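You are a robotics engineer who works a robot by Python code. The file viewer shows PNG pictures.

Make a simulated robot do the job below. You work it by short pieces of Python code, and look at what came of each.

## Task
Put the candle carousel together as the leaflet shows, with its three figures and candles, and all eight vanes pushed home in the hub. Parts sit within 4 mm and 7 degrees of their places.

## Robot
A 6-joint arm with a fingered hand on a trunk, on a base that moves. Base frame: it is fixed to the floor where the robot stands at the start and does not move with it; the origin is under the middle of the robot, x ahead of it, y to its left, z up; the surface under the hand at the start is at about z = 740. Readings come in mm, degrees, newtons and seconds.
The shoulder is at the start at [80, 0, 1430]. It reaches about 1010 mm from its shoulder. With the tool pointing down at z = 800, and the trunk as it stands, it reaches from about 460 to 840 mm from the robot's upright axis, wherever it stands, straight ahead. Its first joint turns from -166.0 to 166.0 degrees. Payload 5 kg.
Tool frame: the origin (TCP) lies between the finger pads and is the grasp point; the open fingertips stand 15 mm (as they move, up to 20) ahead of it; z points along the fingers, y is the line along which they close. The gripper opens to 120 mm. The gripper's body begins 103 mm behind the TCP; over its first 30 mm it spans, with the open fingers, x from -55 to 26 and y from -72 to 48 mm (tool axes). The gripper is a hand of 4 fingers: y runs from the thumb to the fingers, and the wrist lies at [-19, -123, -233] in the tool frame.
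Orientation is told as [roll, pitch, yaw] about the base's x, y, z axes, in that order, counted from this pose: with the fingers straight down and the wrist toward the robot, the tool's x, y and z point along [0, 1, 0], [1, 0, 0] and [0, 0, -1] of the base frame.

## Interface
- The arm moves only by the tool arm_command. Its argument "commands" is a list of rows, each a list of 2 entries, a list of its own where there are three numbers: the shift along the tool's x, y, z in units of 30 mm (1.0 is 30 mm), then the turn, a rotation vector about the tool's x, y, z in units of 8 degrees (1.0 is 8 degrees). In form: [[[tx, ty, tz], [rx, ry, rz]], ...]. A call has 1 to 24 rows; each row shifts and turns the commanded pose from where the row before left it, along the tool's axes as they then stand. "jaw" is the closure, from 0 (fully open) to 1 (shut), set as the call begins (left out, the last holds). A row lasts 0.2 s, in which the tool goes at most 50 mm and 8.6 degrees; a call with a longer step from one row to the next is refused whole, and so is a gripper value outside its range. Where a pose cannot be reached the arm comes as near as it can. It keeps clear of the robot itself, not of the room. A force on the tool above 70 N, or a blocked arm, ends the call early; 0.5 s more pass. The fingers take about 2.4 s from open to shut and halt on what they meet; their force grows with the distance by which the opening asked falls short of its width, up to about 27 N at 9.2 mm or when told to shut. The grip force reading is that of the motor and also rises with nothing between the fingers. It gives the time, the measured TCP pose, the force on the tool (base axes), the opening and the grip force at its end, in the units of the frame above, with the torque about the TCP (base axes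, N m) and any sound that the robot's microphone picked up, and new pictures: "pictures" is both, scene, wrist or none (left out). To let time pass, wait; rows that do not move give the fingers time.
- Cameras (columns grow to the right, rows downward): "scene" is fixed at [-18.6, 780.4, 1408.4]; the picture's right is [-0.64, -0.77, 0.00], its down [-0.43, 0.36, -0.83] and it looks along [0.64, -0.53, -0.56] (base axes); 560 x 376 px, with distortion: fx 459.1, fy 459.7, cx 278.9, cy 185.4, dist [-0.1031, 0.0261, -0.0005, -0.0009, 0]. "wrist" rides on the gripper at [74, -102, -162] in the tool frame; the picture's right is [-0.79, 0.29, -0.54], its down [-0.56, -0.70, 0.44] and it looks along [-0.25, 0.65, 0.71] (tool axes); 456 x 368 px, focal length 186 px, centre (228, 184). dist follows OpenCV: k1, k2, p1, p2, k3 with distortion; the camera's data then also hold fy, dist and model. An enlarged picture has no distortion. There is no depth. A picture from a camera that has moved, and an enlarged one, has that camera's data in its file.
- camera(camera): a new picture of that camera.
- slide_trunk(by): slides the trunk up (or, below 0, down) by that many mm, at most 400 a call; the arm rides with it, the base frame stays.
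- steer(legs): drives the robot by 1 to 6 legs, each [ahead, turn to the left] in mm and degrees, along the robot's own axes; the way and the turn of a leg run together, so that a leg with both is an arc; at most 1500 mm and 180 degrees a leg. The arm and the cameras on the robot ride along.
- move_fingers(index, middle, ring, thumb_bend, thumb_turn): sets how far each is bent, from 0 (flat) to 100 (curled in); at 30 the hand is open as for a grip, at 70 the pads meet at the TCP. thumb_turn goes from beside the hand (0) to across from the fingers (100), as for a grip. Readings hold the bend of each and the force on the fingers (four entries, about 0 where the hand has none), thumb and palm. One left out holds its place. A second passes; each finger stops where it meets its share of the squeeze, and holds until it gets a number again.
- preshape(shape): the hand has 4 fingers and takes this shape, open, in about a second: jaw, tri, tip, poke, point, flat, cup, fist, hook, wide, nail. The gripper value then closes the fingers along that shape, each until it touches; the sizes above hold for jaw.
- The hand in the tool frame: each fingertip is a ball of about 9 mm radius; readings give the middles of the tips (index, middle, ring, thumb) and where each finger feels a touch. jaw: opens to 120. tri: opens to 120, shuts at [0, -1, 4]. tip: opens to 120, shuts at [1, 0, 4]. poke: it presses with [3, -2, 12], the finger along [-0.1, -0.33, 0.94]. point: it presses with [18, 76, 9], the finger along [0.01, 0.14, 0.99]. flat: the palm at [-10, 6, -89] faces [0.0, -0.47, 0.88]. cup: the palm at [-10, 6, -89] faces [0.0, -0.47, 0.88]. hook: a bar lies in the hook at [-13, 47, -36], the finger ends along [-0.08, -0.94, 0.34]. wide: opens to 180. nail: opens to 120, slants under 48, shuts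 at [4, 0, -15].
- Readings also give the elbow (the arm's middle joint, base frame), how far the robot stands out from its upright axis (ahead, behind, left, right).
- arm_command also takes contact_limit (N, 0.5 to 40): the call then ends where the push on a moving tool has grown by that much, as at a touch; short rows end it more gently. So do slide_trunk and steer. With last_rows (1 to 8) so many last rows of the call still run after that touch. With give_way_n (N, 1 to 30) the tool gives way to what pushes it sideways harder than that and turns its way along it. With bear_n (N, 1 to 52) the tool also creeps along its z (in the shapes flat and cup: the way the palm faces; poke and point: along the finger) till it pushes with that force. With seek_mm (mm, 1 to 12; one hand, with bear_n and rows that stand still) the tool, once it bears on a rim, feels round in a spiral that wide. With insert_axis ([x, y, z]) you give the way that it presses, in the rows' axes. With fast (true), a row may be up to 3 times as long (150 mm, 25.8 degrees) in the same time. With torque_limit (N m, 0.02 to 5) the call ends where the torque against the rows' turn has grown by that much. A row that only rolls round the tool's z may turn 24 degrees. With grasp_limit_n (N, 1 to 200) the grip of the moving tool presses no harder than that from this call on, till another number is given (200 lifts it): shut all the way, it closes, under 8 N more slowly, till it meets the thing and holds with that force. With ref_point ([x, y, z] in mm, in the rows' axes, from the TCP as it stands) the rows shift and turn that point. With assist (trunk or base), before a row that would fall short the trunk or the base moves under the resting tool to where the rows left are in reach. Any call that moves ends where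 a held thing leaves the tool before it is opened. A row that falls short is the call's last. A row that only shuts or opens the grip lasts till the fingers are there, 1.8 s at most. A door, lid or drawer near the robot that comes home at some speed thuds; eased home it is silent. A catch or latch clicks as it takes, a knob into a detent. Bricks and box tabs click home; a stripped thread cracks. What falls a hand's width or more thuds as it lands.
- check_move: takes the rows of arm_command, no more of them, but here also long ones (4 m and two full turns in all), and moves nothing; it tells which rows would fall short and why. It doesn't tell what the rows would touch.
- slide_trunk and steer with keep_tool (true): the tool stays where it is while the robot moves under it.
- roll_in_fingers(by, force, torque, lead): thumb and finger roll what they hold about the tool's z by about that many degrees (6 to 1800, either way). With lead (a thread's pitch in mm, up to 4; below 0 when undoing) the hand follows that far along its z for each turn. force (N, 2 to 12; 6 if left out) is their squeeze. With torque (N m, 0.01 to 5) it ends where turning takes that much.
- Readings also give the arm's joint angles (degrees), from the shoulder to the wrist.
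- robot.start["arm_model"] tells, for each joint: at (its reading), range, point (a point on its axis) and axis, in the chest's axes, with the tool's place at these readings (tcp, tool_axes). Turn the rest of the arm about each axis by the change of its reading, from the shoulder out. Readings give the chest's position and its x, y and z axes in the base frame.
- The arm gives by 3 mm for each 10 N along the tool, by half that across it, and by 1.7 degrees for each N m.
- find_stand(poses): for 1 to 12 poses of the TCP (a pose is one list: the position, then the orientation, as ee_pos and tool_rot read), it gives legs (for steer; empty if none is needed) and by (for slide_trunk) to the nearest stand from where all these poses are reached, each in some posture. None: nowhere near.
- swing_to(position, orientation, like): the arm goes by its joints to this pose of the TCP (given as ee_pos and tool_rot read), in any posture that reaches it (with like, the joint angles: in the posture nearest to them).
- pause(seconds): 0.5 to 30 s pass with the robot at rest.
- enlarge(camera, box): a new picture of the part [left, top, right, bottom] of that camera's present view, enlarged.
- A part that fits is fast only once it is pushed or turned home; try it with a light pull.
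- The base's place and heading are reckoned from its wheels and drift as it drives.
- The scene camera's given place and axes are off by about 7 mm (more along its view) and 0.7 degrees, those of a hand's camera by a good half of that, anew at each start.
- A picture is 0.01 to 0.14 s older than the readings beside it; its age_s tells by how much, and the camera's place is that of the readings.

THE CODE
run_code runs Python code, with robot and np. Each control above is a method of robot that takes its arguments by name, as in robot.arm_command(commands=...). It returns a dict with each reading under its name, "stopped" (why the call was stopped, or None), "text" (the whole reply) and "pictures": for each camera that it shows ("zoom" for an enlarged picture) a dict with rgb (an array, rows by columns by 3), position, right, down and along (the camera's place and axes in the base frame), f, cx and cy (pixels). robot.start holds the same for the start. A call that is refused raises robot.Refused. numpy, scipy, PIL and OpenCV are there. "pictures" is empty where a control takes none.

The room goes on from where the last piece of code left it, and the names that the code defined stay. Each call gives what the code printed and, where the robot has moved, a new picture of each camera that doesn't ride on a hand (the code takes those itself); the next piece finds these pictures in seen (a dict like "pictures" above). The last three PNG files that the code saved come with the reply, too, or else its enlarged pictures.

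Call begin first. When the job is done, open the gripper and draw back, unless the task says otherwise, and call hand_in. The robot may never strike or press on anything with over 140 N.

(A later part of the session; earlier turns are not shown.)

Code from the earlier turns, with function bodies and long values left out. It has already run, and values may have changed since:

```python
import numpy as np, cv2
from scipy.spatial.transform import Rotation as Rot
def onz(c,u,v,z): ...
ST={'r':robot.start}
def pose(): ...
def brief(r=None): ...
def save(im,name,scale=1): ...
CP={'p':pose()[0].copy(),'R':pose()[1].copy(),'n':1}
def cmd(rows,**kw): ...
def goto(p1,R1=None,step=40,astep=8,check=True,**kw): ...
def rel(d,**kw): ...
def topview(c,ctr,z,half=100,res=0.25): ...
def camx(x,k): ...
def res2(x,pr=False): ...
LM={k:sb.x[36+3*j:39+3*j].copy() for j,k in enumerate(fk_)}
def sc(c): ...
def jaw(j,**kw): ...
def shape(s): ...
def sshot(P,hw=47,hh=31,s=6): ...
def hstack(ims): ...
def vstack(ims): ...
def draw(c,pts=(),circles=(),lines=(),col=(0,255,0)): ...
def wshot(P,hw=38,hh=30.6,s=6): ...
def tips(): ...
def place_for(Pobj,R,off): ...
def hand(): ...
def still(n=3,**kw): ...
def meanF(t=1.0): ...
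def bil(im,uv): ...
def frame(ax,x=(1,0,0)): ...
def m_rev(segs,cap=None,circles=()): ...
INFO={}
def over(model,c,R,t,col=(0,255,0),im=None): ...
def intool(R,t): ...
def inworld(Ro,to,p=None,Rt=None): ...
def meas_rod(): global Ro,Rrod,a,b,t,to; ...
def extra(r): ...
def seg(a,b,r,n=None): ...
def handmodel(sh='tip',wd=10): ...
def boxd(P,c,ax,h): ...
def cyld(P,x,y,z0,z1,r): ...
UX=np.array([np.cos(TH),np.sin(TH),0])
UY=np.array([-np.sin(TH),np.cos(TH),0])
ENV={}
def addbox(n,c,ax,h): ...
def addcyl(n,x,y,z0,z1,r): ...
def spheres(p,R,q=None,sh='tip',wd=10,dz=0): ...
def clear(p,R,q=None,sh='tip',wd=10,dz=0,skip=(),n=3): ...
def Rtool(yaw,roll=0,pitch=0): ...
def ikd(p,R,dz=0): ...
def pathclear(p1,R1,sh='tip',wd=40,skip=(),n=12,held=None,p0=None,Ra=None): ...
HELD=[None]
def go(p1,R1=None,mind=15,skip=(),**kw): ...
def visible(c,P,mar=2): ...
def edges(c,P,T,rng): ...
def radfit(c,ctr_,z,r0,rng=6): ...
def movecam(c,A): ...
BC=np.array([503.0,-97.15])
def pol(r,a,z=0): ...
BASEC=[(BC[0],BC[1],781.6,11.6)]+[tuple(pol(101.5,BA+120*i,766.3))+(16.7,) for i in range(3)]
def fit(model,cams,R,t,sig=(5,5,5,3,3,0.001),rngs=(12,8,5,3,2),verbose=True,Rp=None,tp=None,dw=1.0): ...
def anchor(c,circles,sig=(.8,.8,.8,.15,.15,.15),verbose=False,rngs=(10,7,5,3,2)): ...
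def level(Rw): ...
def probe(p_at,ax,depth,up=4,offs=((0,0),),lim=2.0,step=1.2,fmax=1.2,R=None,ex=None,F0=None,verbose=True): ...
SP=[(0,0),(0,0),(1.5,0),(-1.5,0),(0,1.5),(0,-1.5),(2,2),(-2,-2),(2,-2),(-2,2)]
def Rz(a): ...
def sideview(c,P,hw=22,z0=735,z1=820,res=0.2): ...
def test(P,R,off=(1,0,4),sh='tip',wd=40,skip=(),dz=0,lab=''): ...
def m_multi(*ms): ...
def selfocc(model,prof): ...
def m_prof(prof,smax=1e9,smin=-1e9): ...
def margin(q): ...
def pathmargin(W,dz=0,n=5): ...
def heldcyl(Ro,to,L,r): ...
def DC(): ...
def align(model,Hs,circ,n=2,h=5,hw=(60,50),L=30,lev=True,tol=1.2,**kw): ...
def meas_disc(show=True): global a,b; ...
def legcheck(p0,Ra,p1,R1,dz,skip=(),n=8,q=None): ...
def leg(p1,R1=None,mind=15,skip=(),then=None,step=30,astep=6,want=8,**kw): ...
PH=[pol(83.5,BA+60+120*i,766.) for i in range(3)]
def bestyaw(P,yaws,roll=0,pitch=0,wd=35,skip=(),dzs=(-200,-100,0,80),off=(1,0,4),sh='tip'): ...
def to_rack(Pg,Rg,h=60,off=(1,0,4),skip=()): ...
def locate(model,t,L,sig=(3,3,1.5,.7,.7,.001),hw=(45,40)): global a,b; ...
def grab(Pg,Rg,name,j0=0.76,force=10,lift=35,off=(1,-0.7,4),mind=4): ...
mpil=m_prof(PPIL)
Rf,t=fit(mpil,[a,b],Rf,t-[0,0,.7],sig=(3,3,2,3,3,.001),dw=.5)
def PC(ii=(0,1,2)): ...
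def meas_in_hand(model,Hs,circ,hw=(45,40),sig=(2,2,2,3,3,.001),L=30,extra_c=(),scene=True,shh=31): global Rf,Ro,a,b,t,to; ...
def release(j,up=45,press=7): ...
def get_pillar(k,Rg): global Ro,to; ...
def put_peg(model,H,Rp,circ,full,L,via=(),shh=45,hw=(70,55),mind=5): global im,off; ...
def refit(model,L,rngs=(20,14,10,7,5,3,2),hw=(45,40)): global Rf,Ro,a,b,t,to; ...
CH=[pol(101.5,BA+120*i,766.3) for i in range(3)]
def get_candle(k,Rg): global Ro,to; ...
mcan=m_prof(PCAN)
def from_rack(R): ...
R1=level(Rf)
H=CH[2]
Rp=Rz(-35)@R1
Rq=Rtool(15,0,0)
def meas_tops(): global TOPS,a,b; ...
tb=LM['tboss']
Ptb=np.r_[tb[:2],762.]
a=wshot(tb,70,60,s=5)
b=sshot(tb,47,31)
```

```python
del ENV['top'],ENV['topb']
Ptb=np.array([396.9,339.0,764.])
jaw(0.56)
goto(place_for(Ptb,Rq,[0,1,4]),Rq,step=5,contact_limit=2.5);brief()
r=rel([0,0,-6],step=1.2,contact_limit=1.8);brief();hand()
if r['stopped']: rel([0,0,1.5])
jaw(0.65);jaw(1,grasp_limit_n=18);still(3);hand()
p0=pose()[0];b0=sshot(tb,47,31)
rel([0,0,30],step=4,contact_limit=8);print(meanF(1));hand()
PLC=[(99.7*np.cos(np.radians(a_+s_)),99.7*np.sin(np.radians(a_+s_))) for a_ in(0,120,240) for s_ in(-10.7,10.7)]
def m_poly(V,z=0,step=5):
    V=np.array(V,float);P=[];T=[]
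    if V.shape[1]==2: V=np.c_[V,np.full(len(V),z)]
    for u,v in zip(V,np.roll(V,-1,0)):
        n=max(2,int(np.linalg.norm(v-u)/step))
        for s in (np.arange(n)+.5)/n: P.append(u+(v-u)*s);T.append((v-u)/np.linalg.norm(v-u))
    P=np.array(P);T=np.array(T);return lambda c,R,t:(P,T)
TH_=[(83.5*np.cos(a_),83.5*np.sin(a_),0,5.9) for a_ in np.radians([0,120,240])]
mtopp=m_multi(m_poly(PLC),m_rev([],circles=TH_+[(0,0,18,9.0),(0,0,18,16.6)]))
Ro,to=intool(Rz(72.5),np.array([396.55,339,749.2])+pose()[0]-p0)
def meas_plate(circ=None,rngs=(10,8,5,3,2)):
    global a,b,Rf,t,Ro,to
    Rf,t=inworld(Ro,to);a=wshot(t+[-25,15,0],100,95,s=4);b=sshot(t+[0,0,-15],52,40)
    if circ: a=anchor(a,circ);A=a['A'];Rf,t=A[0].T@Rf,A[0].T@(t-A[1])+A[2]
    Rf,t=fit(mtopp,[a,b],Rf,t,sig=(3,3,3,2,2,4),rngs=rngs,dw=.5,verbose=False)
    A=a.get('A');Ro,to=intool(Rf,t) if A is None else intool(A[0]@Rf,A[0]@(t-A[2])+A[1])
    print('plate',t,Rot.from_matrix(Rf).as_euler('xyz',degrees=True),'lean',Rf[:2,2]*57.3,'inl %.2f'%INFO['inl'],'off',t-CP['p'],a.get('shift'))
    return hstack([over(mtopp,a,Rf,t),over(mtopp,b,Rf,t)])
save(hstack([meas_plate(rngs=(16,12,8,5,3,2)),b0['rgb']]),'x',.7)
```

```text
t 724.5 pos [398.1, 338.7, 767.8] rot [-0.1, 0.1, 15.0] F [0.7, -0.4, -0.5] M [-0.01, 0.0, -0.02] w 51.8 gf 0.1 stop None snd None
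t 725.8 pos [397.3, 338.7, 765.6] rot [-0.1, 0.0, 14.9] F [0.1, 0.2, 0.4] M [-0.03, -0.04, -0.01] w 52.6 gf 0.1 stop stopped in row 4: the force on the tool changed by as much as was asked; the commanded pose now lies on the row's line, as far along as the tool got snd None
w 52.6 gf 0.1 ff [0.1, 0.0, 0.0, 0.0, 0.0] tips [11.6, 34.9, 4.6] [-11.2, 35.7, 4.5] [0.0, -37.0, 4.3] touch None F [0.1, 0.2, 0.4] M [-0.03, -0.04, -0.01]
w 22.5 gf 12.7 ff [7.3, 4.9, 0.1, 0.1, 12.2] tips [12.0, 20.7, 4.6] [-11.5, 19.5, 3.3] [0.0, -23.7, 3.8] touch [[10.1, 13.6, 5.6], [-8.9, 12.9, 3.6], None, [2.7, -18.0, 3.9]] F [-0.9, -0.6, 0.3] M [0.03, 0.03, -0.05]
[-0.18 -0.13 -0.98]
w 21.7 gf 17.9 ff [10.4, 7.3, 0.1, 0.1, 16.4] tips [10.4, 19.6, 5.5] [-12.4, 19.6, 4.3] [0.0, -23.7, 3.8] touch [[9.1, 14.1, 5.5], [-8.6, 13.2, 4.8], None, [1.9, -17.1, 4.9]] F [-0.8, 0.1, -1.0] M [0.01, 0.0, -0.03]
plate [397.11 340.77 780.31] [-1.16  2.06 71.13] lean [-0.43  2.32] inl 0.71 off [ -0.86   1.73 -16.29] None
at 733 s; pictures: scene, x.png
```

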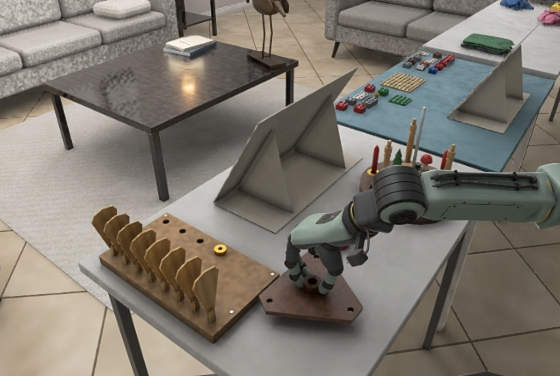

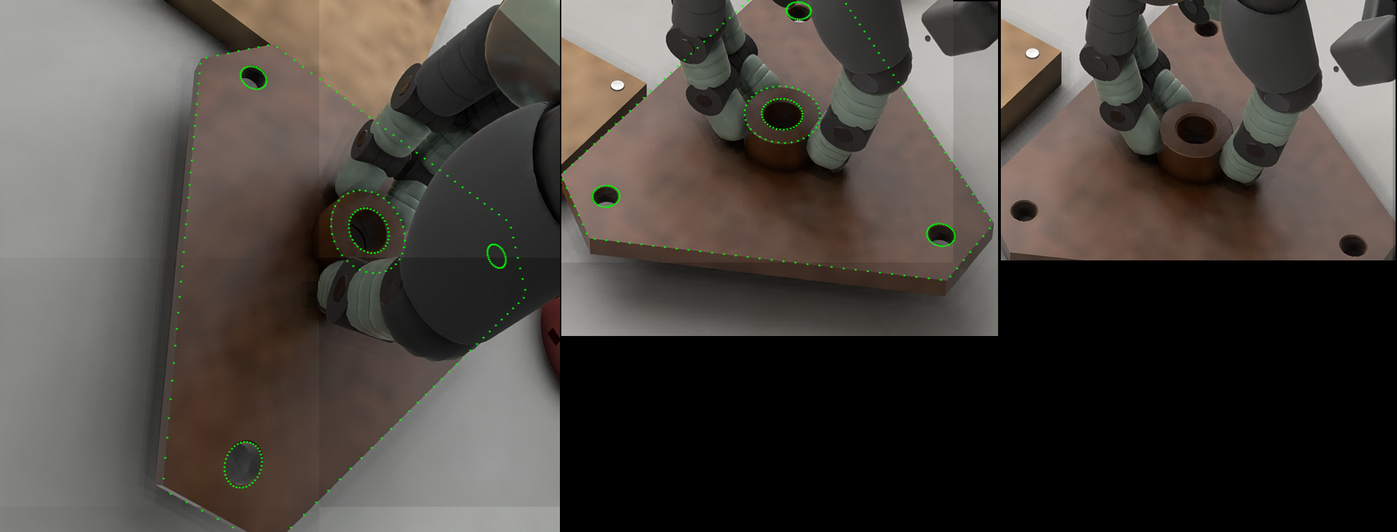

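```python
HELD[0]=np.array([np.r_[to+Ro@[r_*np.cos(a_),r_*np.sin(a_),-4],9] for r_ in(30,60,92) for a_ in np.radians(np.arange(0,360,20)) if r_<70 or min(a_%2.094,2.094-a_%2.094)<.4])
def hand_for(Rw): return Rw@Ro.T
Rp=hand_for(Rz(73.2))
leg(CP['p']+[0,-10,150],Rp,step=20,mind=8)
leg([470,150,1040],Rp,step=25)
PC0=np.mean(TOPS[:3],0)
G=np.array([503.6,-97.6,0])
leg(G+[0,0,1005]-Rp@to,Rp,step=25,then=(G+[0,0,905]-Rp@to,Rp),mind=10);meanF(1)
save(meas_plate(BASEC[2:]),'x',.7);hand()
```

```text
plate [ 505.47  -95.06 1004.52] [ 1.76 -1.84 73.2 ] lean [ 1.15 -2.27] inl 0.72 off [ -0.3    4.05 -15.88] [ 0.17  0.62 -0.02]
w 23.3 gf 17.7 ff [12.1, 5.9, 0.1, 0.1, 16.6] tips [11.5, 20.4, 5.0] [-10.4, 18.9, 3.8] [-0.3, -23.6, 4.3] touch [[10.0, 13.8, 5.1], [-8.2, 13.3, 4.3], None, [2.3, -17.4, 3.2]] F [-0.3, -0.2, -2.3] M [-0.03, 0.0, 0.03]
at 741 s; pictures: scene, x.png
```

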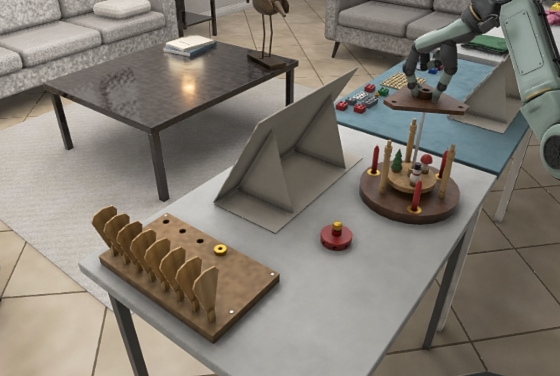

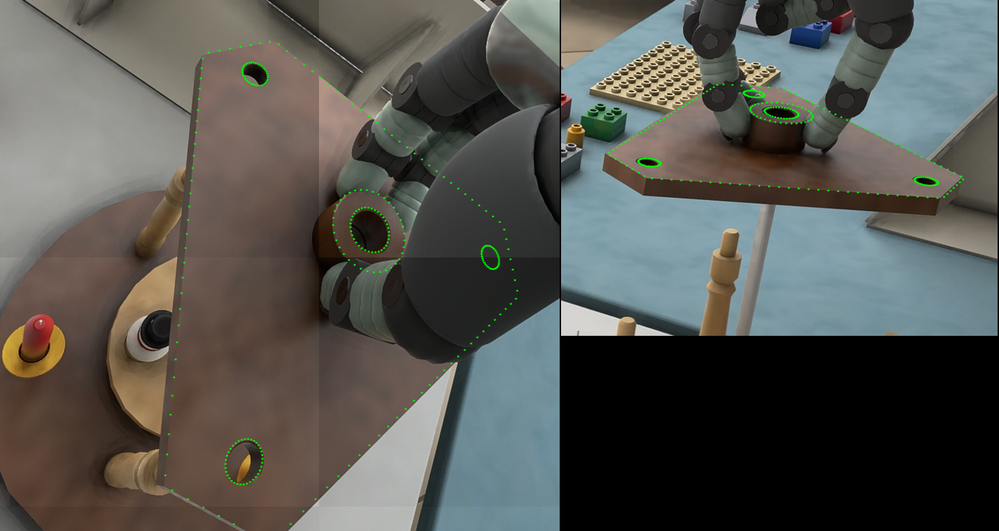

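```python
Rp=hand_for(Rz(73.2));G=np.array([503.7,-97.8,0])
goto(G+[0,0,997]-Rp@to,Rp,step=5,astep=1);meanF(1);meas_plate(BASEC[2:])
Rp=hand_for(Rz(73.2));off=Rp@CP['R'].T@(t-CP['p'])
r=goto(G+[0,0,994]-off,Rp,step=3,astep=1)
r=goto(G+[0,0,960]-off,Rp,step=2.5,contact_limit=2.5);print(r['stopped'],meanF(1))
if not r['stopped']:
    r=goto(G+[0,0,931]-off,Rp,step=4,contact_limit=2.5);print(r['stopped'],meanF(1))
save(meas_plate(BASEC[2:]),'x',.8);hand()
```

```text
plate [504.52 -97.73 996.51] [-0.    0.14 71.93] lean [0.04 0.13] inl 0.71 off [  0.5    3.15 -16.34] [-0.26  0.59 -0.09]
None [-0.01  0.16 -1.01]
None [-0.03 -0.03 -1.16]
plate [502.7  -97.31 932.68] [ 1.12  0.47 73.03] lean [1.21 0.12] inl 0.68 off [ -0.65   3.77 -14.65] [-0.03  0.1  -0.04]
w 23.1 gf 18.0 ff [12.3, 5.7, 0.1, 0.1, 16.8] tips [11.9, 20.3, 5.2] [-12.2, 19.0, 4.9] [-0.4, -23.0, 3.0] touch [[8.3, 14.4, 5.3], [-8.7, 12.5, 3.8], None, [2.5, -15.5, 3.2]] F [0.1, 0.1, -1.4] M [0.03, 0.0, -0.01]
at 751 s; pictures: scene, x.png
```

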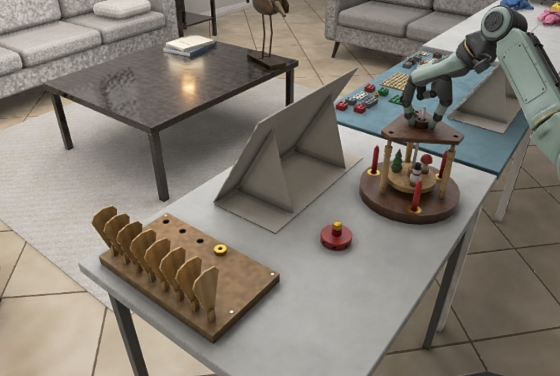

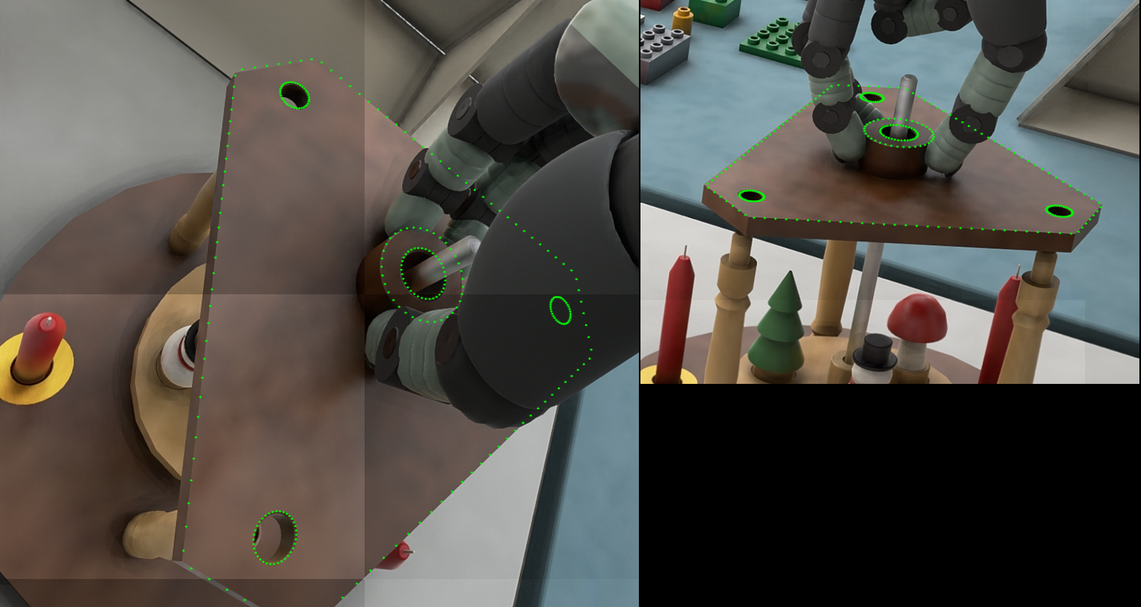

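```python
G=np.array([503.5,-97.2,0])
offs=[]
for i,z in enumerate((927,925.5)):
    Rp=hand_for(Rz(73.2)) if i==0 else CP['R'].copy();off=Rp@CP['R'].T@(t-CP['p'])
    offs.append(off);goto(G+[0,0,z]-np.mean(offs,0),Rp,step=3,astep=1);meanF(.6);meas_plate(BASEC[2:])
offs.append(t-CP['p']);off=np.mean(offs,0)
ok,d=probe(G+[0,0,921.5]-off,[0,0,-1],6,offs=SP[:3],lim=2,fmax=1.0);print(ok,d)
save(meas_plate(BASEC[2:]),'x',.8);hand()
```

```text
plate [503.35 -97.26 927.2 ] [ 0.26 -0.21 72.84] lean [ 0.19 -0.28] inl 0.72 off [ -0.49   3.79 -14.49] [0.3  0.14 0.06]
plate [504.28 -96.96 925.43] [ 0.18 -0.19 72.77] lean [ 0.11 -0.24] inl 0.72 off [  0.24   3.93 -14.76] [0.23 0.32 0.07]
 try 0 (0, 0) stop True depth -1.6 F [-0.31  0.18  1.78]
 try 1 (0, 0) stop False depth 6.2 F [-0.05 -0.29 -0.47]
True [0. 0. 0.]
plate [502.81 -96.11 914.75] [ 0.52 -0.56 73.69] lean [ 0.34 -0.69] inl 0.68 off [ -0.91   4.43 -15.3 ] [-0.07  0.69 -0.  ]
w 21.7 gf 17.9 ff [11.0, 6.0, 0.1, 0.0, 15.7] tips [11.1, 19.7, 5.0] [-12.2, 19.0, 4.9] [0.4, -22.9, 4.2] touch [[9.7, 14.4, 5.2], [-8.7, 13.8, 3.9], None, [1.7, -15.8, 4.1]] F [-0.5, 0.1, -1.4] M [-0.07, 0.04, -0.01]
at 764 s; pictures: scene, x.png
```

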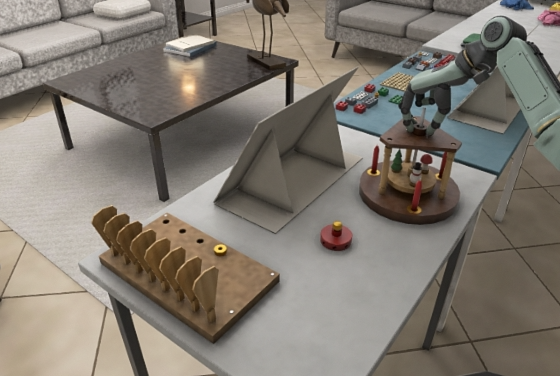

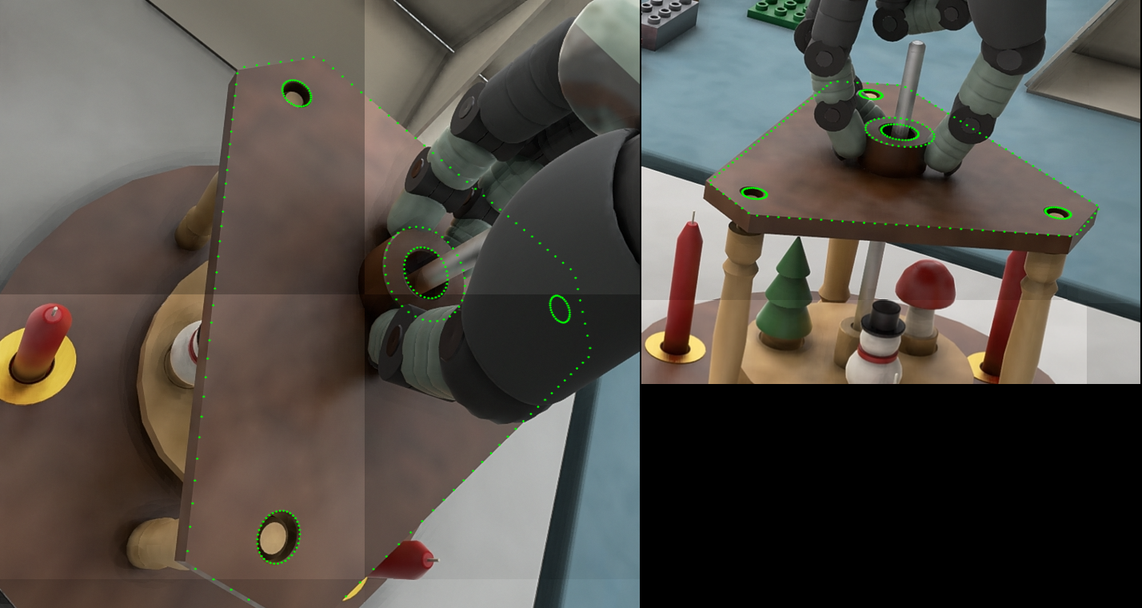

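```python
r=rel([0.3,-0.5,-12],step=1.2,contact_limit=4);print(r['stopped'] is not None,meanF(1),pose()[0]+off)
still(4,bear_n=10);print(pose()[0]+off,ST['r']['force']);still(2,bear_n=1)
jaw(0.54);HELD[0]=None
rel([0,0,85],step=8,contact_limit=3)
Ro,to=intool(Rz(73.2),np.array([503.3,-97.2,906.3]))
save(meas_plate(BASEC[2:]),'x',.7)
TP=t.copy()
addcyl('plate',BC[0],BC[1],897,907,100);addcyl('pboss',BC[0],BC[1],897,925,17)
```

```text
True [-0.43 -0.15  0.96] [505.11 -96.98 907.16]
[505.21 -96.98 906.76] [-1.2, 0.9, 8.3]
plate [502.59 -97.5  906.13] [ 0.07 -0.2  73.58] lean [ 0.01 -0.21] inl 0.70 off [  -2.51    1.85 -100.37] [0.1  0.31 0.01]
at 774 s; pictures: scene, x.png
```

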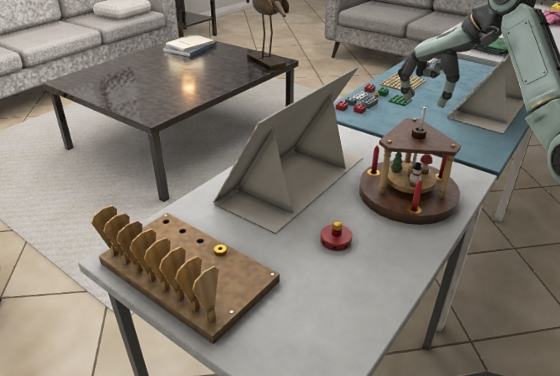

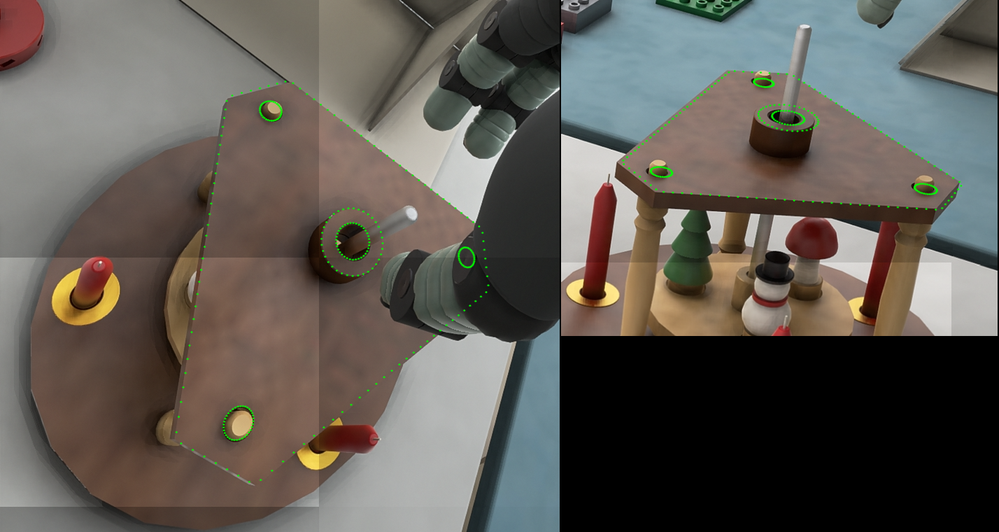

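```python
for k in('C1','C2','C3','P1','P2','P3'): ENV.pop(k,None)
jaw(0.6)
Rg=Rtool(35,0,0);Pb=LM['bush'].copy()
to_rack(Pb,Rg,h=40,off=(0,1.5,4),skip=['bush','rack'])
a=wshot(Pb);b=sshot(Pb,28,31)
mb0=m_rev([(-9,12.7,-1,12.7)],circles=[(0,0,0,12.5),(0,0,0,5.0)])
Rf,t=fit(mb0,[a,b],np.eye(3),Pb,sig=(3,3,1,.01,.01,.001),dw=.5);Rw,tw=fit(mb0,[a],np.eye(3),t,sig=(2,2,.7,.01,.01,.001),dw=.5);print(t,tw)
print(radfit(a,tw,tw[2],12.5,4),radfit(a,tw,tw[2],5,3))
save(hstack([over(mb0,a,Rw,tw),over(mb0,b,Rf,t)]),'x')
```

```text
fit n 110 inl 0.48 moved [ 1.74  0.8  -0.45 -0.    0.    0.  ]
fit n 81 inl 0.52 moved [ 0.93  0.28  0.84  0.   -0.   -0.  ]
[605.6  407.   769.89] [606.53 407.28 770.72]
[606.5  407.31  12.61] [606.49 407.3    5.31]
at 783 s; pictures: scene, x.png
```

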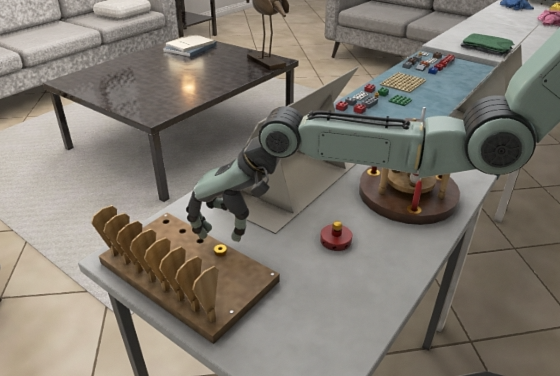

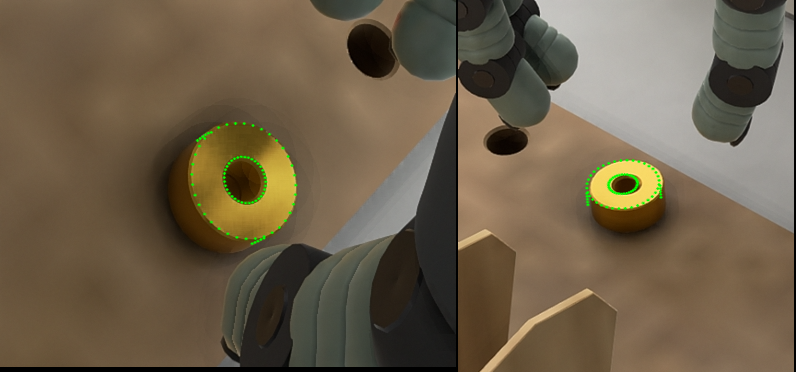

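```python
ENV.pop('bush',None)
Pb=np.array([606.0,407.1,778.])
jaw(0.66)
goto(place_for(Pb,Rg,[0,1.5,4]),Rg,step=4,contact_limit=3);brief()
r=still(6,bear_n=2);brief();hand()
r=cmd([[[0,0,0],[0,0,0]]]*3,jaw=1.0,grasp_limit_n=12,bear_n=2);still(3);brief();hand()
p0=pose()[0];a0=wshot(Pb-[0,0,8]);b0=sshot(Pb,28,31)
rel([0,0,24],step=3,contact_limit=6);print(meanF(1));hand()
a=wshot(Pb+[0,0,15]);b=sshot(Pb+[0,0,15],28,31)
save(hstack([a0['rgb'],b0['rgb'],a['rgb'],b['rgb']]),'x',.9)
```

```text
t 786.0 pos [606.6, 405.7, 783.9] rot [0.0, -0.4, 34.9] F [0.5, 0.1, 0.3] M [-0.03, 0.0, 0.04] w 41.9 gf 0.1 stop None snd None
t 787.4 pos [605.3, 405.6, 778.5] rot [0.0, -0.4, 34.9] F [-0.3, 0.0, 0.1] M [0.01, 0.02, 0.02] w 41.9 gf 0.0 stop None snd None
w 41.9 gf 0.0 ff [0.0, 0.0, 0.1, 0.1, 0.0] tips [10.6, 30.0, 5.2] [-12.7, 29.9, 5.1] [0.1, -30.9, 3.3] touch None F [-0.3, 0.0, 0.1] M [0.01, 0.02, 0.02]
t 790.8 pos [604.9, 405.3, 778.5] rot [0.0, -0.4, 34.9] F [-1.4, 0.0, 2.8] M [-0.02, 0.01, -0.02] w 15.1 gf 11.6 stop None snd None
w 15.1 gf 11.6 ff [6.0, 4.8, 0.0, 0.1, 10.1] tips [10.7, 15.0, 4.8] [-11.4, 13.5, 3.9] [-0.9, -18.6, 2.6] touch [[6.8, 10.0, 5.7], [-6.6, 7.4, 7.5], None, [0.3, -12.9, 5.9]] F [-1.4, 0.0, 2.8] M [-0.02, 0.01, -0.02]
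[-0.11 -0.02  0.04]
w 0.0 gf 12.1 ff [0.0, 0.1, 0.0, 0.0, 0.0] tips [11.8, 3.4, 4.0] [-12.2, 4.2, 4.3] [-0.4, -6.7, 3.1] touch None F [-0.4, -0.2, -0.4] M [0.01, 0.0, -0.02]
at 793 s; pictures: scene, x.png
```

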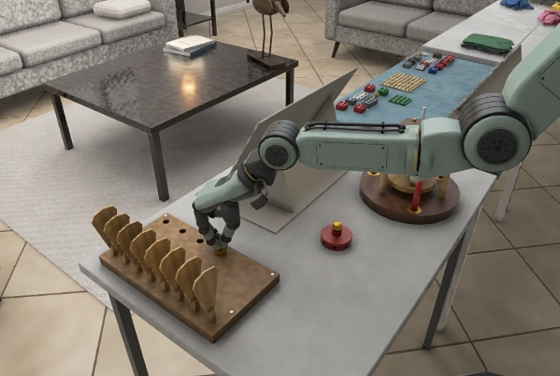

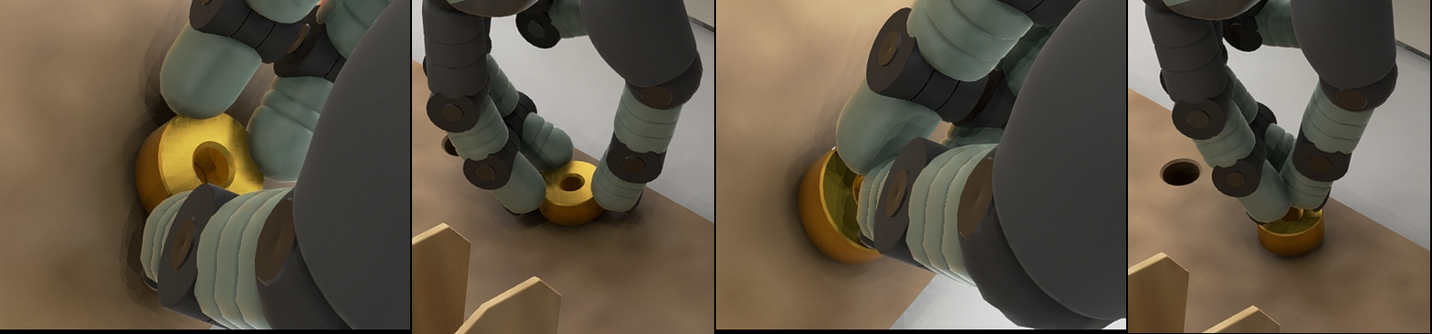

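```python
jaw(0.68)
a=wshot(LM['bush']);Rw,tw=fit(mb0,[a],np.eye(3),np.array([606,407,770.5]),sig=(2,2,.7,.01,.01,.001),dw=.5);print(tw)
goto(place_for([605.6,407,775],Rg,[0,1.5,4]),Rg,step=3,contact_limit=3);brief()
for i in range(8):
    rel([0,0,-1.2]);F=meanF(.6);print(pose()[0],F,ST['r']['finger forces'],ST['r'].get('touch'))
    if F[2]>2.5:break
b0=sshot(Pb,28,31);save(b0['rgb'],'x');hand()
```

```text
fit n 70 inl 0.76 moved [-1.89  0.76  0.42 -0.   -0.    0.  ]
[604.11 407.76 770.92]
t 795.9 pos [604.4, 406.8, 779.4] rot [-0.1, 0.0, 34.9] F [0.0, 0.3, 0.4] M [-0.01, -0.01, -0.05] w 38.4 gf 0.1 stop None snd None
[603.7 407.5 778.6] [-0.08  0.14  0.03] [0.0, 0.1, 0.1, 0.0, 0.0, 0.1] None
[605.2 406.4 776.9] [-0.06  0.21  0.08] [0.0, 0.1, 0.1, 0.1, 0.5, 0.0] [None, None, None, [4.6, -34.4, 14.3]]
[605.3 406.4 776.8] [-0.12 -0.03  2.38] [0.1, 0.6, 0.1, 0.0, 2.0, 0.0] [None, [-17.0, 26.4, 15.7], None, [4.8, -35.2, 14.9]]
[605.3 406.6 776.6] [-0.63 -0.78  6.27] [0.5, 0.8, 0.1, 0.1, 5.1, 0.0] [[16.8, 28.5, 14.9], [-17.6, 26.2, 14.2], None, [4.3, -34.4, 16.1]]
w 39.2 gf 0.0 ff [0.5, 0.8, 0.1, 0.1, 5.1] tips [11.0, 27.8, 4.1] [-11.7, 27.6, 4.7] [-0.3, -29.9, 2.7] touch [[16.8, 28.5, 14.9], [-17.6, 26.2, 14.2], None, [4.3, -34.4, 16.1]] F [0.2, -0.6, 6.7] M [-0.08, 0.19, 0.02]
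at 800 s; pictures: scene, x.png
```

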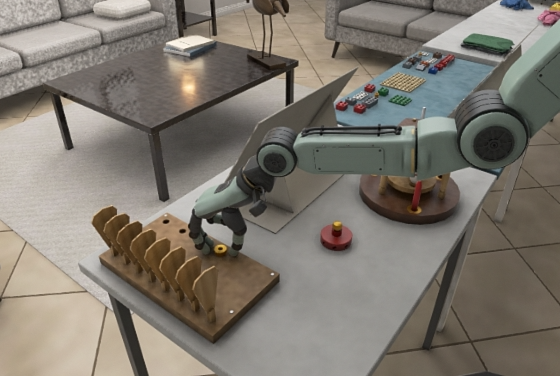

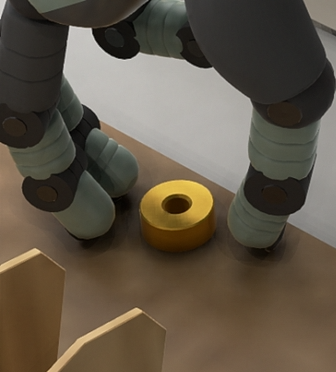

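```python
r=cmd([[[0,0,0],[0,0,0]]]*3,jaw=1.0,grasp_limit_n=7,bear_n=4);still(2,bear_n=4);brief();hand()
p0=pose()[0];b0=sshot(Pb,28,31)
for i in range(3): rel([0,0,3],step=1.5);hand()
a=wshot(Pb+[0,0,0]);b=sshot(Pb+[0,0,5],28,31)
save(hstack([b0['rgb'],a['rgb'],b['rgb']]),'x',.9)
```

```text
t 802.0 pos [605.6, 405.8, 776.5] rot [-0.1, 0.2, 34.8] F [1.0, 0.3, 3.0] M [0.03, -0.01, -0.01] w 18.1 gf 7.2 stop None snd None
w 18.1 gf 7.2 ff [5.1, 3.3, 0.1, 0.0, 6.6] tips [11.4, 15.2, 5.5] [-11.7, 16.0, 3.5] [0.8, -20.2, 2.4] touch [[7.1, 13.2, 7.6], [-6.5, 11.0, 4.1], None, [1.8, -14.0, 5.9]] F [1.0, 0.3, 3.0] M [0.03, -0.01, -0.01]
w 18.0 gf 6.8 ff [2.9, 3.4, 0.1, 0.0, 5.3] tips [11.4, 15.2, 5.5] [-11.7, 16.0, 3.5] [0.8, -20.2, 2.4] touch [[7.4, 11.1, 5.3], [-6.1, 10.8, 4.2], None, [0.0, -12.4, 3.6]] F [0.2, 0.3, -1.3] M [0.05, 0.0, 0.03]
w 18.0 gf 7.4 ff [2.9, 3.7, 0.0, 0.1, 5.5] tips [11.4, 15.2, 5.5] [-11.7, 16.0, 3.5] [0.8, -20.2, 2.4] touch [[5.3, 9.9, 5.6], [-6.6, 11.1, 4.5], None, [0.0, -12.1, 3.9]] F [0.4, -0.1, -0.7] M [0.0, -0.01, 0.01]
w 18.0 gf 7.1 ff [3.0, 3.8, 0.0, 0.1, 4.9] tips [11.4, 15.2, 5.5] [-11.7, 16.0, 3.5] [0.8, -20.2, 2.4] touch [[6.7, 10.1, 4.8], [-5.6, 10.7, 3.9], None, [-1.0, -12.0, 3.7]] F [1.0, 0.3, -1.0] M [0.05, -0.06, -0.01]
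at 804 s; pictures: scene, x.png
```

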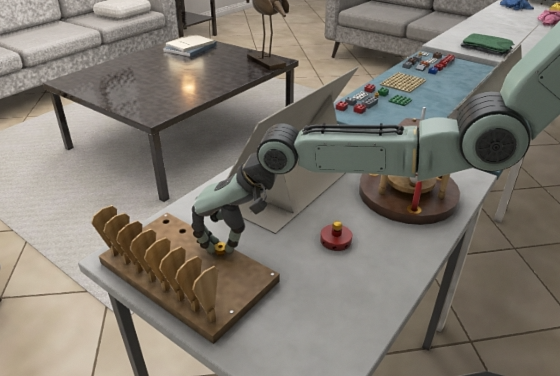

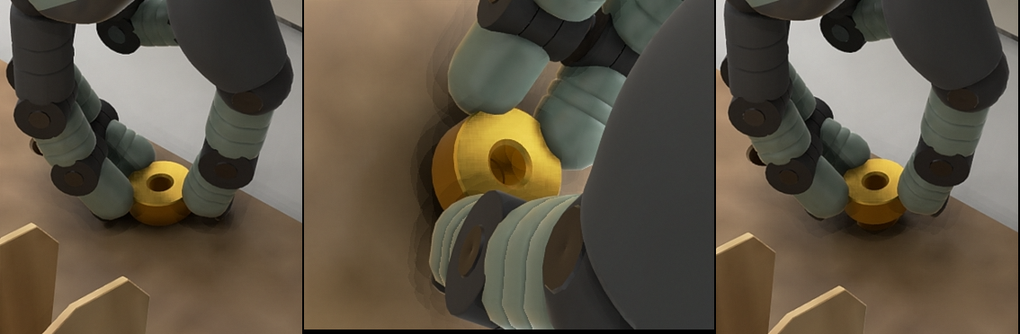

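```python
rel([0,0,13],step=3);hand();b0=sshot(Pb+[0,0,15],28,31)
assert ST['r']['gripper_width']>12
rel(-UX*32+UY*12,step=8);hand()
r=rel([0,0,-14],step=1.2,contact_limit=1.8);print(r['stopped'] is not None,meanF(.6),pose()[0],p0);hand()
b=sshot(pose()[0],28,31);save(hstack([b0['rgb'],b['rgb']]),'x')
```

```text
w 13.5 gf 6.4 ff [0.0, 0.1, 0.1, 0.0, 0.0] tips [11.5, 9.9, 4.1] [-11.2, 10.0, 3.2] [-0.7, -10.9, 1.5] touch None F [0.1, -0.4, -0.3] M [0.02, 0.02, -0.03]
w 0.1 gf 7.0 ff [0.0, 0.0, 0.0, 0.0, 0.1] tips [10.8, 4.2, 4.7] [-11.6, 4.6, 4.4] [0.2, -6.8, 3.1] touch None F [0.9, 0.1, 0.0] M [0.0, 0.0, 0.02]
False [-0.23 -0.06  0.15] [569.3 409.2 778.3] [605.6 405.8 776.5]
w 0.1 gf 6.8 ff [0.0, 0.0, 0.0, 0.0, 0.1] tips [10.8, 4.2, 4.7] [-11.6, 4.6, 4.4] [0.2, -6.8, 3.1] touch None F [0.5, 0.3, 0.2] M [0.0, 0.0, -0.01]
at 811 s; pictures: scene, x.png
```

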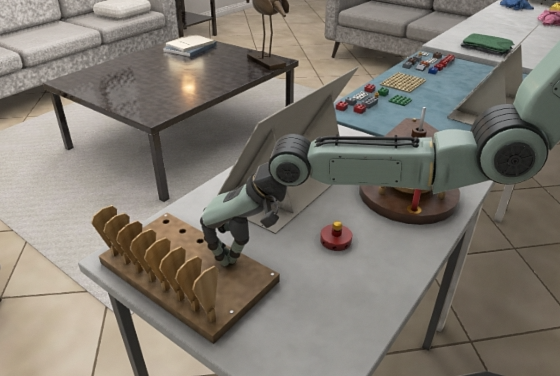

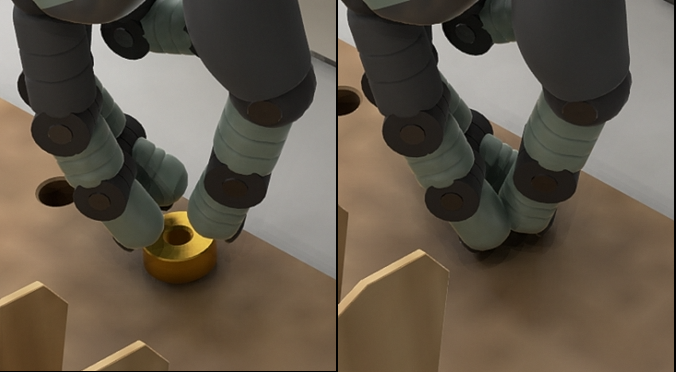

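```python
rel([0,0,35],step=10);shape('nail');jaw(0.69);hand()
goto(place_for([605.3,407,800],Rg,[3,0,-15]),Rg,step=10)
a=wshot(LM['bush']);Rw,tw=fit(mb0,[a],np.eye(3),np.array([605.3,407,770.5]),sig=(2,2,.7,.01,.01,.001),dw=.5);print(tw)
xy=(tw[:2]+[605,407])/2
goto(place_for(np.r_[xy,777],Rg,[3,0,-15]),Rg,step=3,contact_limit=2.5);brief()
for i in range(8):
    rel([0,0,-1.3]);F=meanF(.6);print(pose()[0],F,ST['r'].get('touch'))
    if F[2]>2:break
b0=sshot(Pb,28,31);a=wshot(Pb-[0,0,8]);save(hstack([a['rgb'],b0['rgb']]),'x');hand()
```

```text
w 36.8 gf 0.1 ff [0.0, 0.0, 0.1, 0.0, 0.0] tips [2.2, 27.3, -14.8] [-12.4, -3.5, -55.9] [2.6, -29.6, -16.6] touch None F [-0.3, -0.5, 0.0] M [0.01, -0.02, -0.04]
fit n 61 inl 0.57 moved [ 1.16 -0.36  0.56 -0.   -0.    0.  ]
[606.46 406.64 771.06]
t 818.5 pos [606.8, 404.7, 761.1] rot [-0.2, 0.2, 35.0] F [0.5, 0.7, 0.1] M [0.02, 0.0, 0.01] w 36.4 gf 0.0 stop None snd None
[605.7 403.9 760.3] [-0.33  0.51 -0.13] None
[608.3 405.1 758.4] [-0.28 -0.14 -0.23] None
[607.  405.2 757.3] [ 0.12  0.16 -0.03] None
[606.8 404.7 756.3] [-0.28 -0.2   3.14] [[8.0, 23.0, -6.3], None, None, None]
w 36.6 gf 0.1 ff [2.7, 0.0, 0.1, 0.1, 0.1] tips [2.2, 27.3, -14.8] [-12.4, -3.5, -55.9] [3.6, -28.3, -16.5] touch [[8.0, 23.0, -6.3], None, None, None] F [-0.1, 0.8, 2.2] M [0.05, -0.03, 0.03]
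at 823 s; pictures: scene, x.png
```

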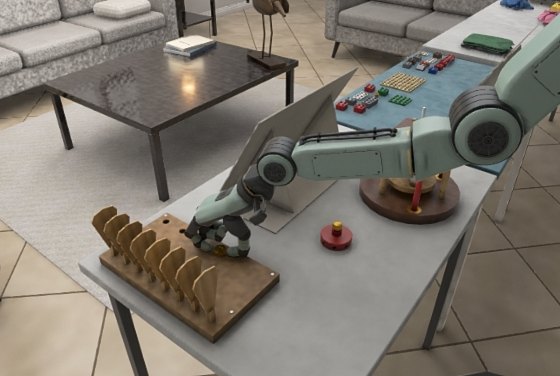

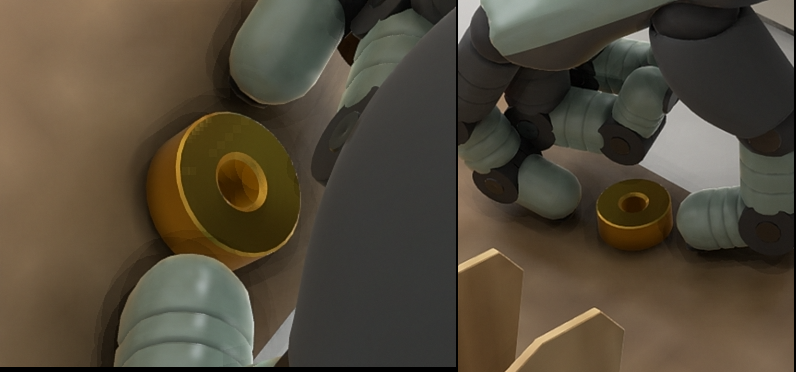

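```python
r=cmd([[[0,0,0],[0,0,0]]]*3,jaw=1.0,grasp_limit_n=6,bear_n=4);still(3,bear_n=4);brief();hand()
p0=pose()[0];b0=sshot(Pb,28,31)
for i in range(2): rel([0,0,4],step=2);hand()
meanF(2);hand()
a=wshot(Pb+[0,0,0]);b=sshot(Pb+[0,0,5],28,31)
save(hstack([b0['rgb'],a['rgb'],b['rgb']]),'x',1);print(pose()[0]-p0)
```

```text
t 826.1 pos [607.2, 404.1, 755.9] rot [0.0, 0.0, 34.9] F [0.4, -0.1, 4.3] M [0.05, -0.06, -0.02] w 19.5 gf 5.7 stop None snd None
w 19.5 gf 5.7 ff [9.2, 0.1, 0.0, 0.1, 6.5] tips [4.7, 18.7, -15.6] [-12.0, -2.6, -69.0] [3.2, -21.8, -17.0] touch [[3.8, 11.5, -9.1], None, None, [4.0, -12.9, -16.8]] F [0.4, -0.1, 4.3] M [0.05, -0.06, -0.02]
w 19.0 gf 6.2 ff [4.9, 0.0, 0.0, 0.1, 4.4] tips [4.0, 18.2, -14.1] [-12.0, -2.6, -69.0] [3.2, -21.8, -17.0] touch [[3.5, 12.4, -13.3], None, None, [3.7, -12.9, -15.5]] F [0.3, -0.3, 0.4] M [0.02, 0.01, 0.0]
w 18.8 gf 6.0 ff [4.9, 0.0, 0.0, 0.1, 4.4] tips [4.0, 18.2, -14.1] [-12.0, -2.6, -69.0] [3.2, -21.8, -17.0] touch [[2.3, 11.1, -13.2], None, None, [4.1, -13.7, -16.9]] F [0.1, 0.4, -0.8] M [-0.01, -0.02, 0.01]
w 18.7 gf 6.3 ff [5.2, 0.1, 0.1, 0.1, 4.8] tips [4.0, 18.2, -14.1] [-12.2, -2.3, -69.5] [3.5, -20.9, -17.1] touch [[3.3, 10.7, -13.1], None, None, [5.1, -13.3, -16.6]] F [2.3, 0.2, -0.6] M [-0.04, -0.04, -0.02]
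[-1.1  0.   5.8]
at 830 s; pictures: scene, x.png
```

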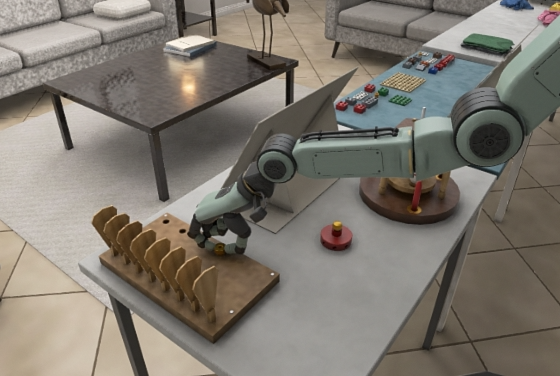

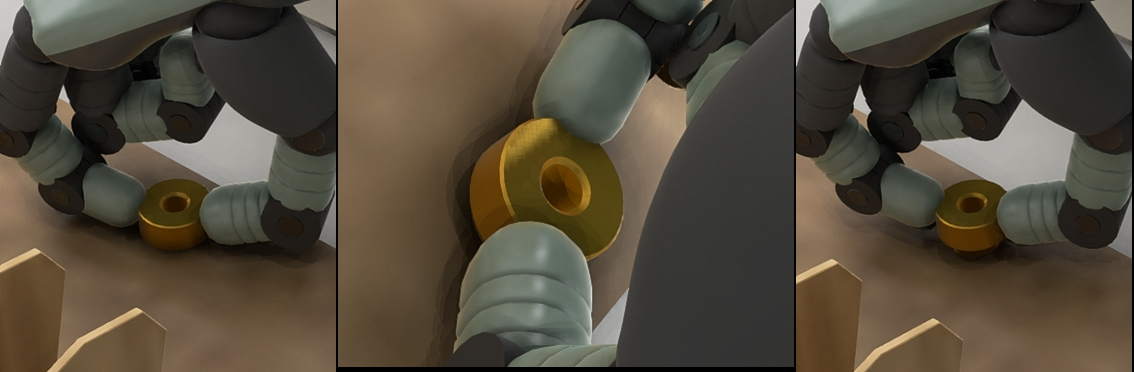

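```python
def held(): return ST['r']['finger forces'][0]>2 and ST['r']['finger forces'][4]>2
goto(p0+[0,0,16.5],step=4,check=False);hand();b0=sshot(Pb+[0,0,10],28,31)
if held():
    rel(-UX*26+UY*6,step=9,check=False);hand()
    r=rel([0,0,-7],step=1.5,contact_limit=1.8,check=False);print(r['stopped'] is not None,meanF(.5),pose()[0]-p0);hand()
b=sshot(pose()[0]+[0,0,10],28,31);save(hstack([b0['rgb'],b['rgb']]),'x')
```

```text
w 18.6 gf 5.6 ff [5.2, 0.0, 0.0, 0.0, 5.3] tips [4.0, 18.2, -14.1] [-12.2, -2.3, -69.5] [3.5, -20.9, -17.1] touch [[3.9, 10.7, -13.2], None, None, [4.0, -13.3, -16.0]] F [0.2, 0.1, -0.7] M [0.01, 0.0, -0.04]
w 18.6 gf 6.2 ff [5.2, 0.0, 0.0, 0.1, 5.2] tips [4.0, 18.2, -14.1] [-12.2, -2.3, -69.5] [3.5, -20.9, -17.1] touch [[2.8, 10.2, -13.4], None, None, [5.1, -13.1, -15.8]] F [-0.8, -0.9, -0.2] M [-0.03, -0.05, 0.02]
True [ 0.1  -0.08  0.57] [-24.8   0.5  15.8]
w 18.7 gf 6.2 ff [5.8, 0.1, 0.1, 0.0, 5.4] tips [4.0, 18.2, -14.1] [-12.2, -2.3, -69.5] [3.8, -20.9, -15.2] touch [[3.7, 10.8, -11.7], None, None, [5.5, -12.6, -16.6]] F [1.3, -0.1, 0.6] M [0.01, -0.02, 0.0]
at 833 s; pictures: scene, x.png
```

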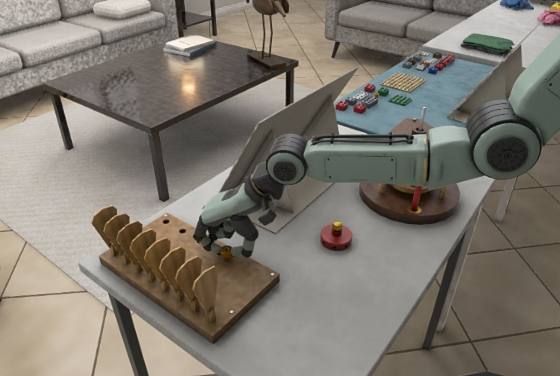

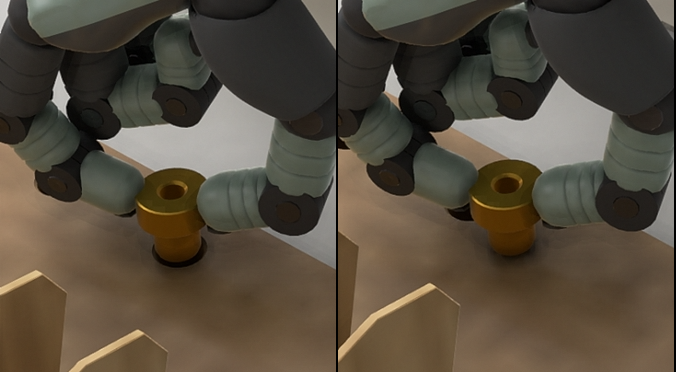

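```python
still(2,bear_n=1.2)
jaw(0.66);hand()
rel([0,0,45],step=8);shape('tri');jaw(0.64)
Pb=np.r_[xy,775]-UX*26+UY*4
goto(place_for(Pb+[0,0,45],Rg,[0,1.5,4]),Rg,step=10)
PBU=[(0,7),(1,8.1),(14.5,8.1),(14.5,12.6),(24,12.6),(24.8,11.8)]
def mk_bush():
    return m_multi(m_prof(PBU),m_rev([],circles=[(0,0,PBU[-1][0],5.3),(0,0,PBU[-1][0],11.8)]))
mbush=mk_bush()
a=wshot(Pb);b=sshot(Pb,28,31)
Rf,t=fit(mbush,[a,b],np.eye(3),np.r_[Pb[:2],760.5],sig=(4,4,1,.01,.01,.001),dw=.5,rngs=(20,14,10,7,5,3,2));print(t)
save(hstack([over(mbush,a,Rf,t),over(mbush,b,Rf,t),sideview(b,t,z0=745,z1=800,res=.15)]),'x')
```

```text
w 41.4 gf 0.1 ff [0.0, 0.0, 0.1, 0.1, 0.0] tips [3.4, 29.5, -14.9] [-11.2, -3.9, -56.8] [3.5, -30.9, -16.3] touch None F [0.3, 0.0, -0.3] M [0.04, 0.0, 0.0]
fit n 219 inl 0.56 moved [-2.11  3.32  2.25 -0.   -0.   -0.  ]
[577.4  408.01 762.75]
at 841 s; pictures: scene, x.png
```

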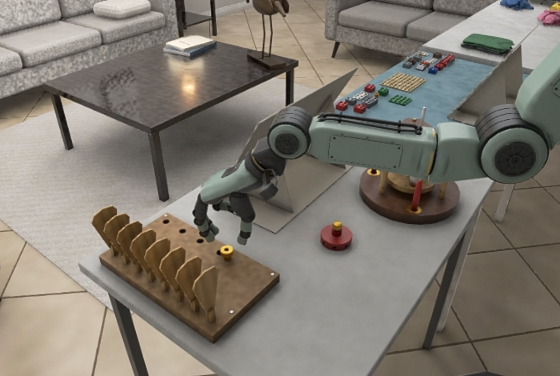

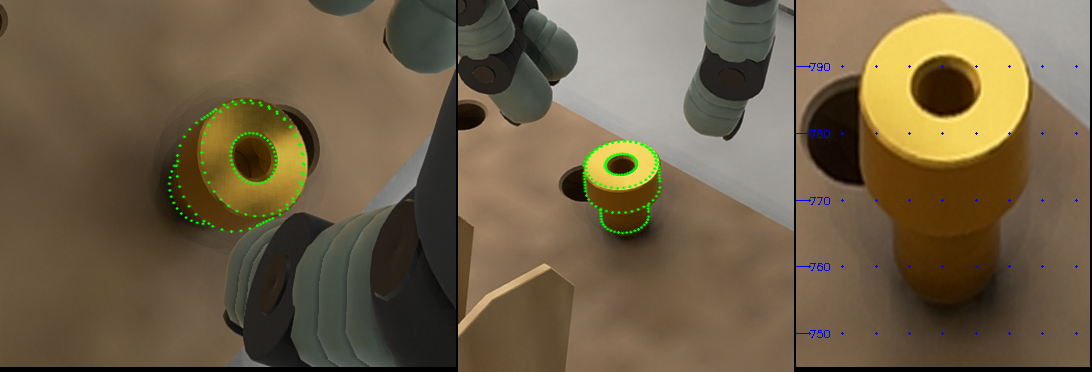

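```python
PBU=[(0,6.8),(1.2,7.9),(16,7.9),(16,12.6),(25.6,12.6),(26.4,11.8)];mbush=mk_bush()
Rf,t=fit(mbush,[a,b],np.eye(3),t-[0,0,1.6],sig=(2,2,1,.01,.01,.001),dw=.5);Rw,tw=fit(mbush,[a],np.eye(3),t,sig=(2,2,.7,.01,.01,.001),dw=.5);print(t,tw)
xy=(t[:2]+tw[:2])/2
goto(place_for(np.r_[xy,781.3],Rg,[0,0,4]),Rg,step=4,contact_limit=2.5);brief()
jaw(0.72);jaw(1,grasp_limit_n=11);still(3);hand()
p0=pose()[0];rel([0,0,15],step=4);meanF(1.5);hand()
Ro,to=intool(np.eye(3),np.r_[xy,760.5]+pose()[0]-p0)
save(refit(mbush,26,rngs=(14,10,7,5,3,2),hw=(38,30)),'x')
```

```text
fit n 215 inl 0.65 moved [-0.22  0.02  0.22 -0.   -0.   -0.  ]
fit n 101 inl 0.62 moved [ 0.54  0.14  0.22  0.   -0.    0.  ]
[577.18 408.03 761.37] [577.72 408.17 761.58]
t 843.4 pos [579.0, 409.7, 786.2] rot [0.2, -0.2, 34.8] F [0.2, 0.1, 0.0] M [0.03, 0.02, 0.0] w 41.7 gf 0.1 stop None snd None
w 16.8 gf 9.0 ff [2.7, 5.2, 0.0, 0.0, 7.7] tips [11.7, 13.0, 3.6] [-12.5, 19.7, 5.1] [0.3, -18.5, 3.6] touch [[7.2, 8.3, 3.7], [-8.3, 12.9, 4.0], None, [0.9, -11.4, 2.9]] F [0.3, -0.5, 0.5] M [0.0, -0.02, 0.03]
w 16.3 gf 10.7 ff [3.5, 6.7, 0.0, 0.0, 9.5] tips [10.8, 13.3, 3.2] [-12.5, 19.7, 5.1] [0.1, -18.4, 2.6] touch [[7.3, 8.1, 4.3], [-8.8, 12.5, 3.8], None, [0.3, -10.5, 2.5]] F [0.4, -0.9, -0.8] M [-0.01, 0.02, 0.0]
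fit n 128 inl 0.75 moved [ 4.26 -0.63  0.18  0.77 -0.07 -0.  ]
[-3.31  1.34 25.11] [-0.07 -0.77]
at 850 s; pictures: scene, x.png
```

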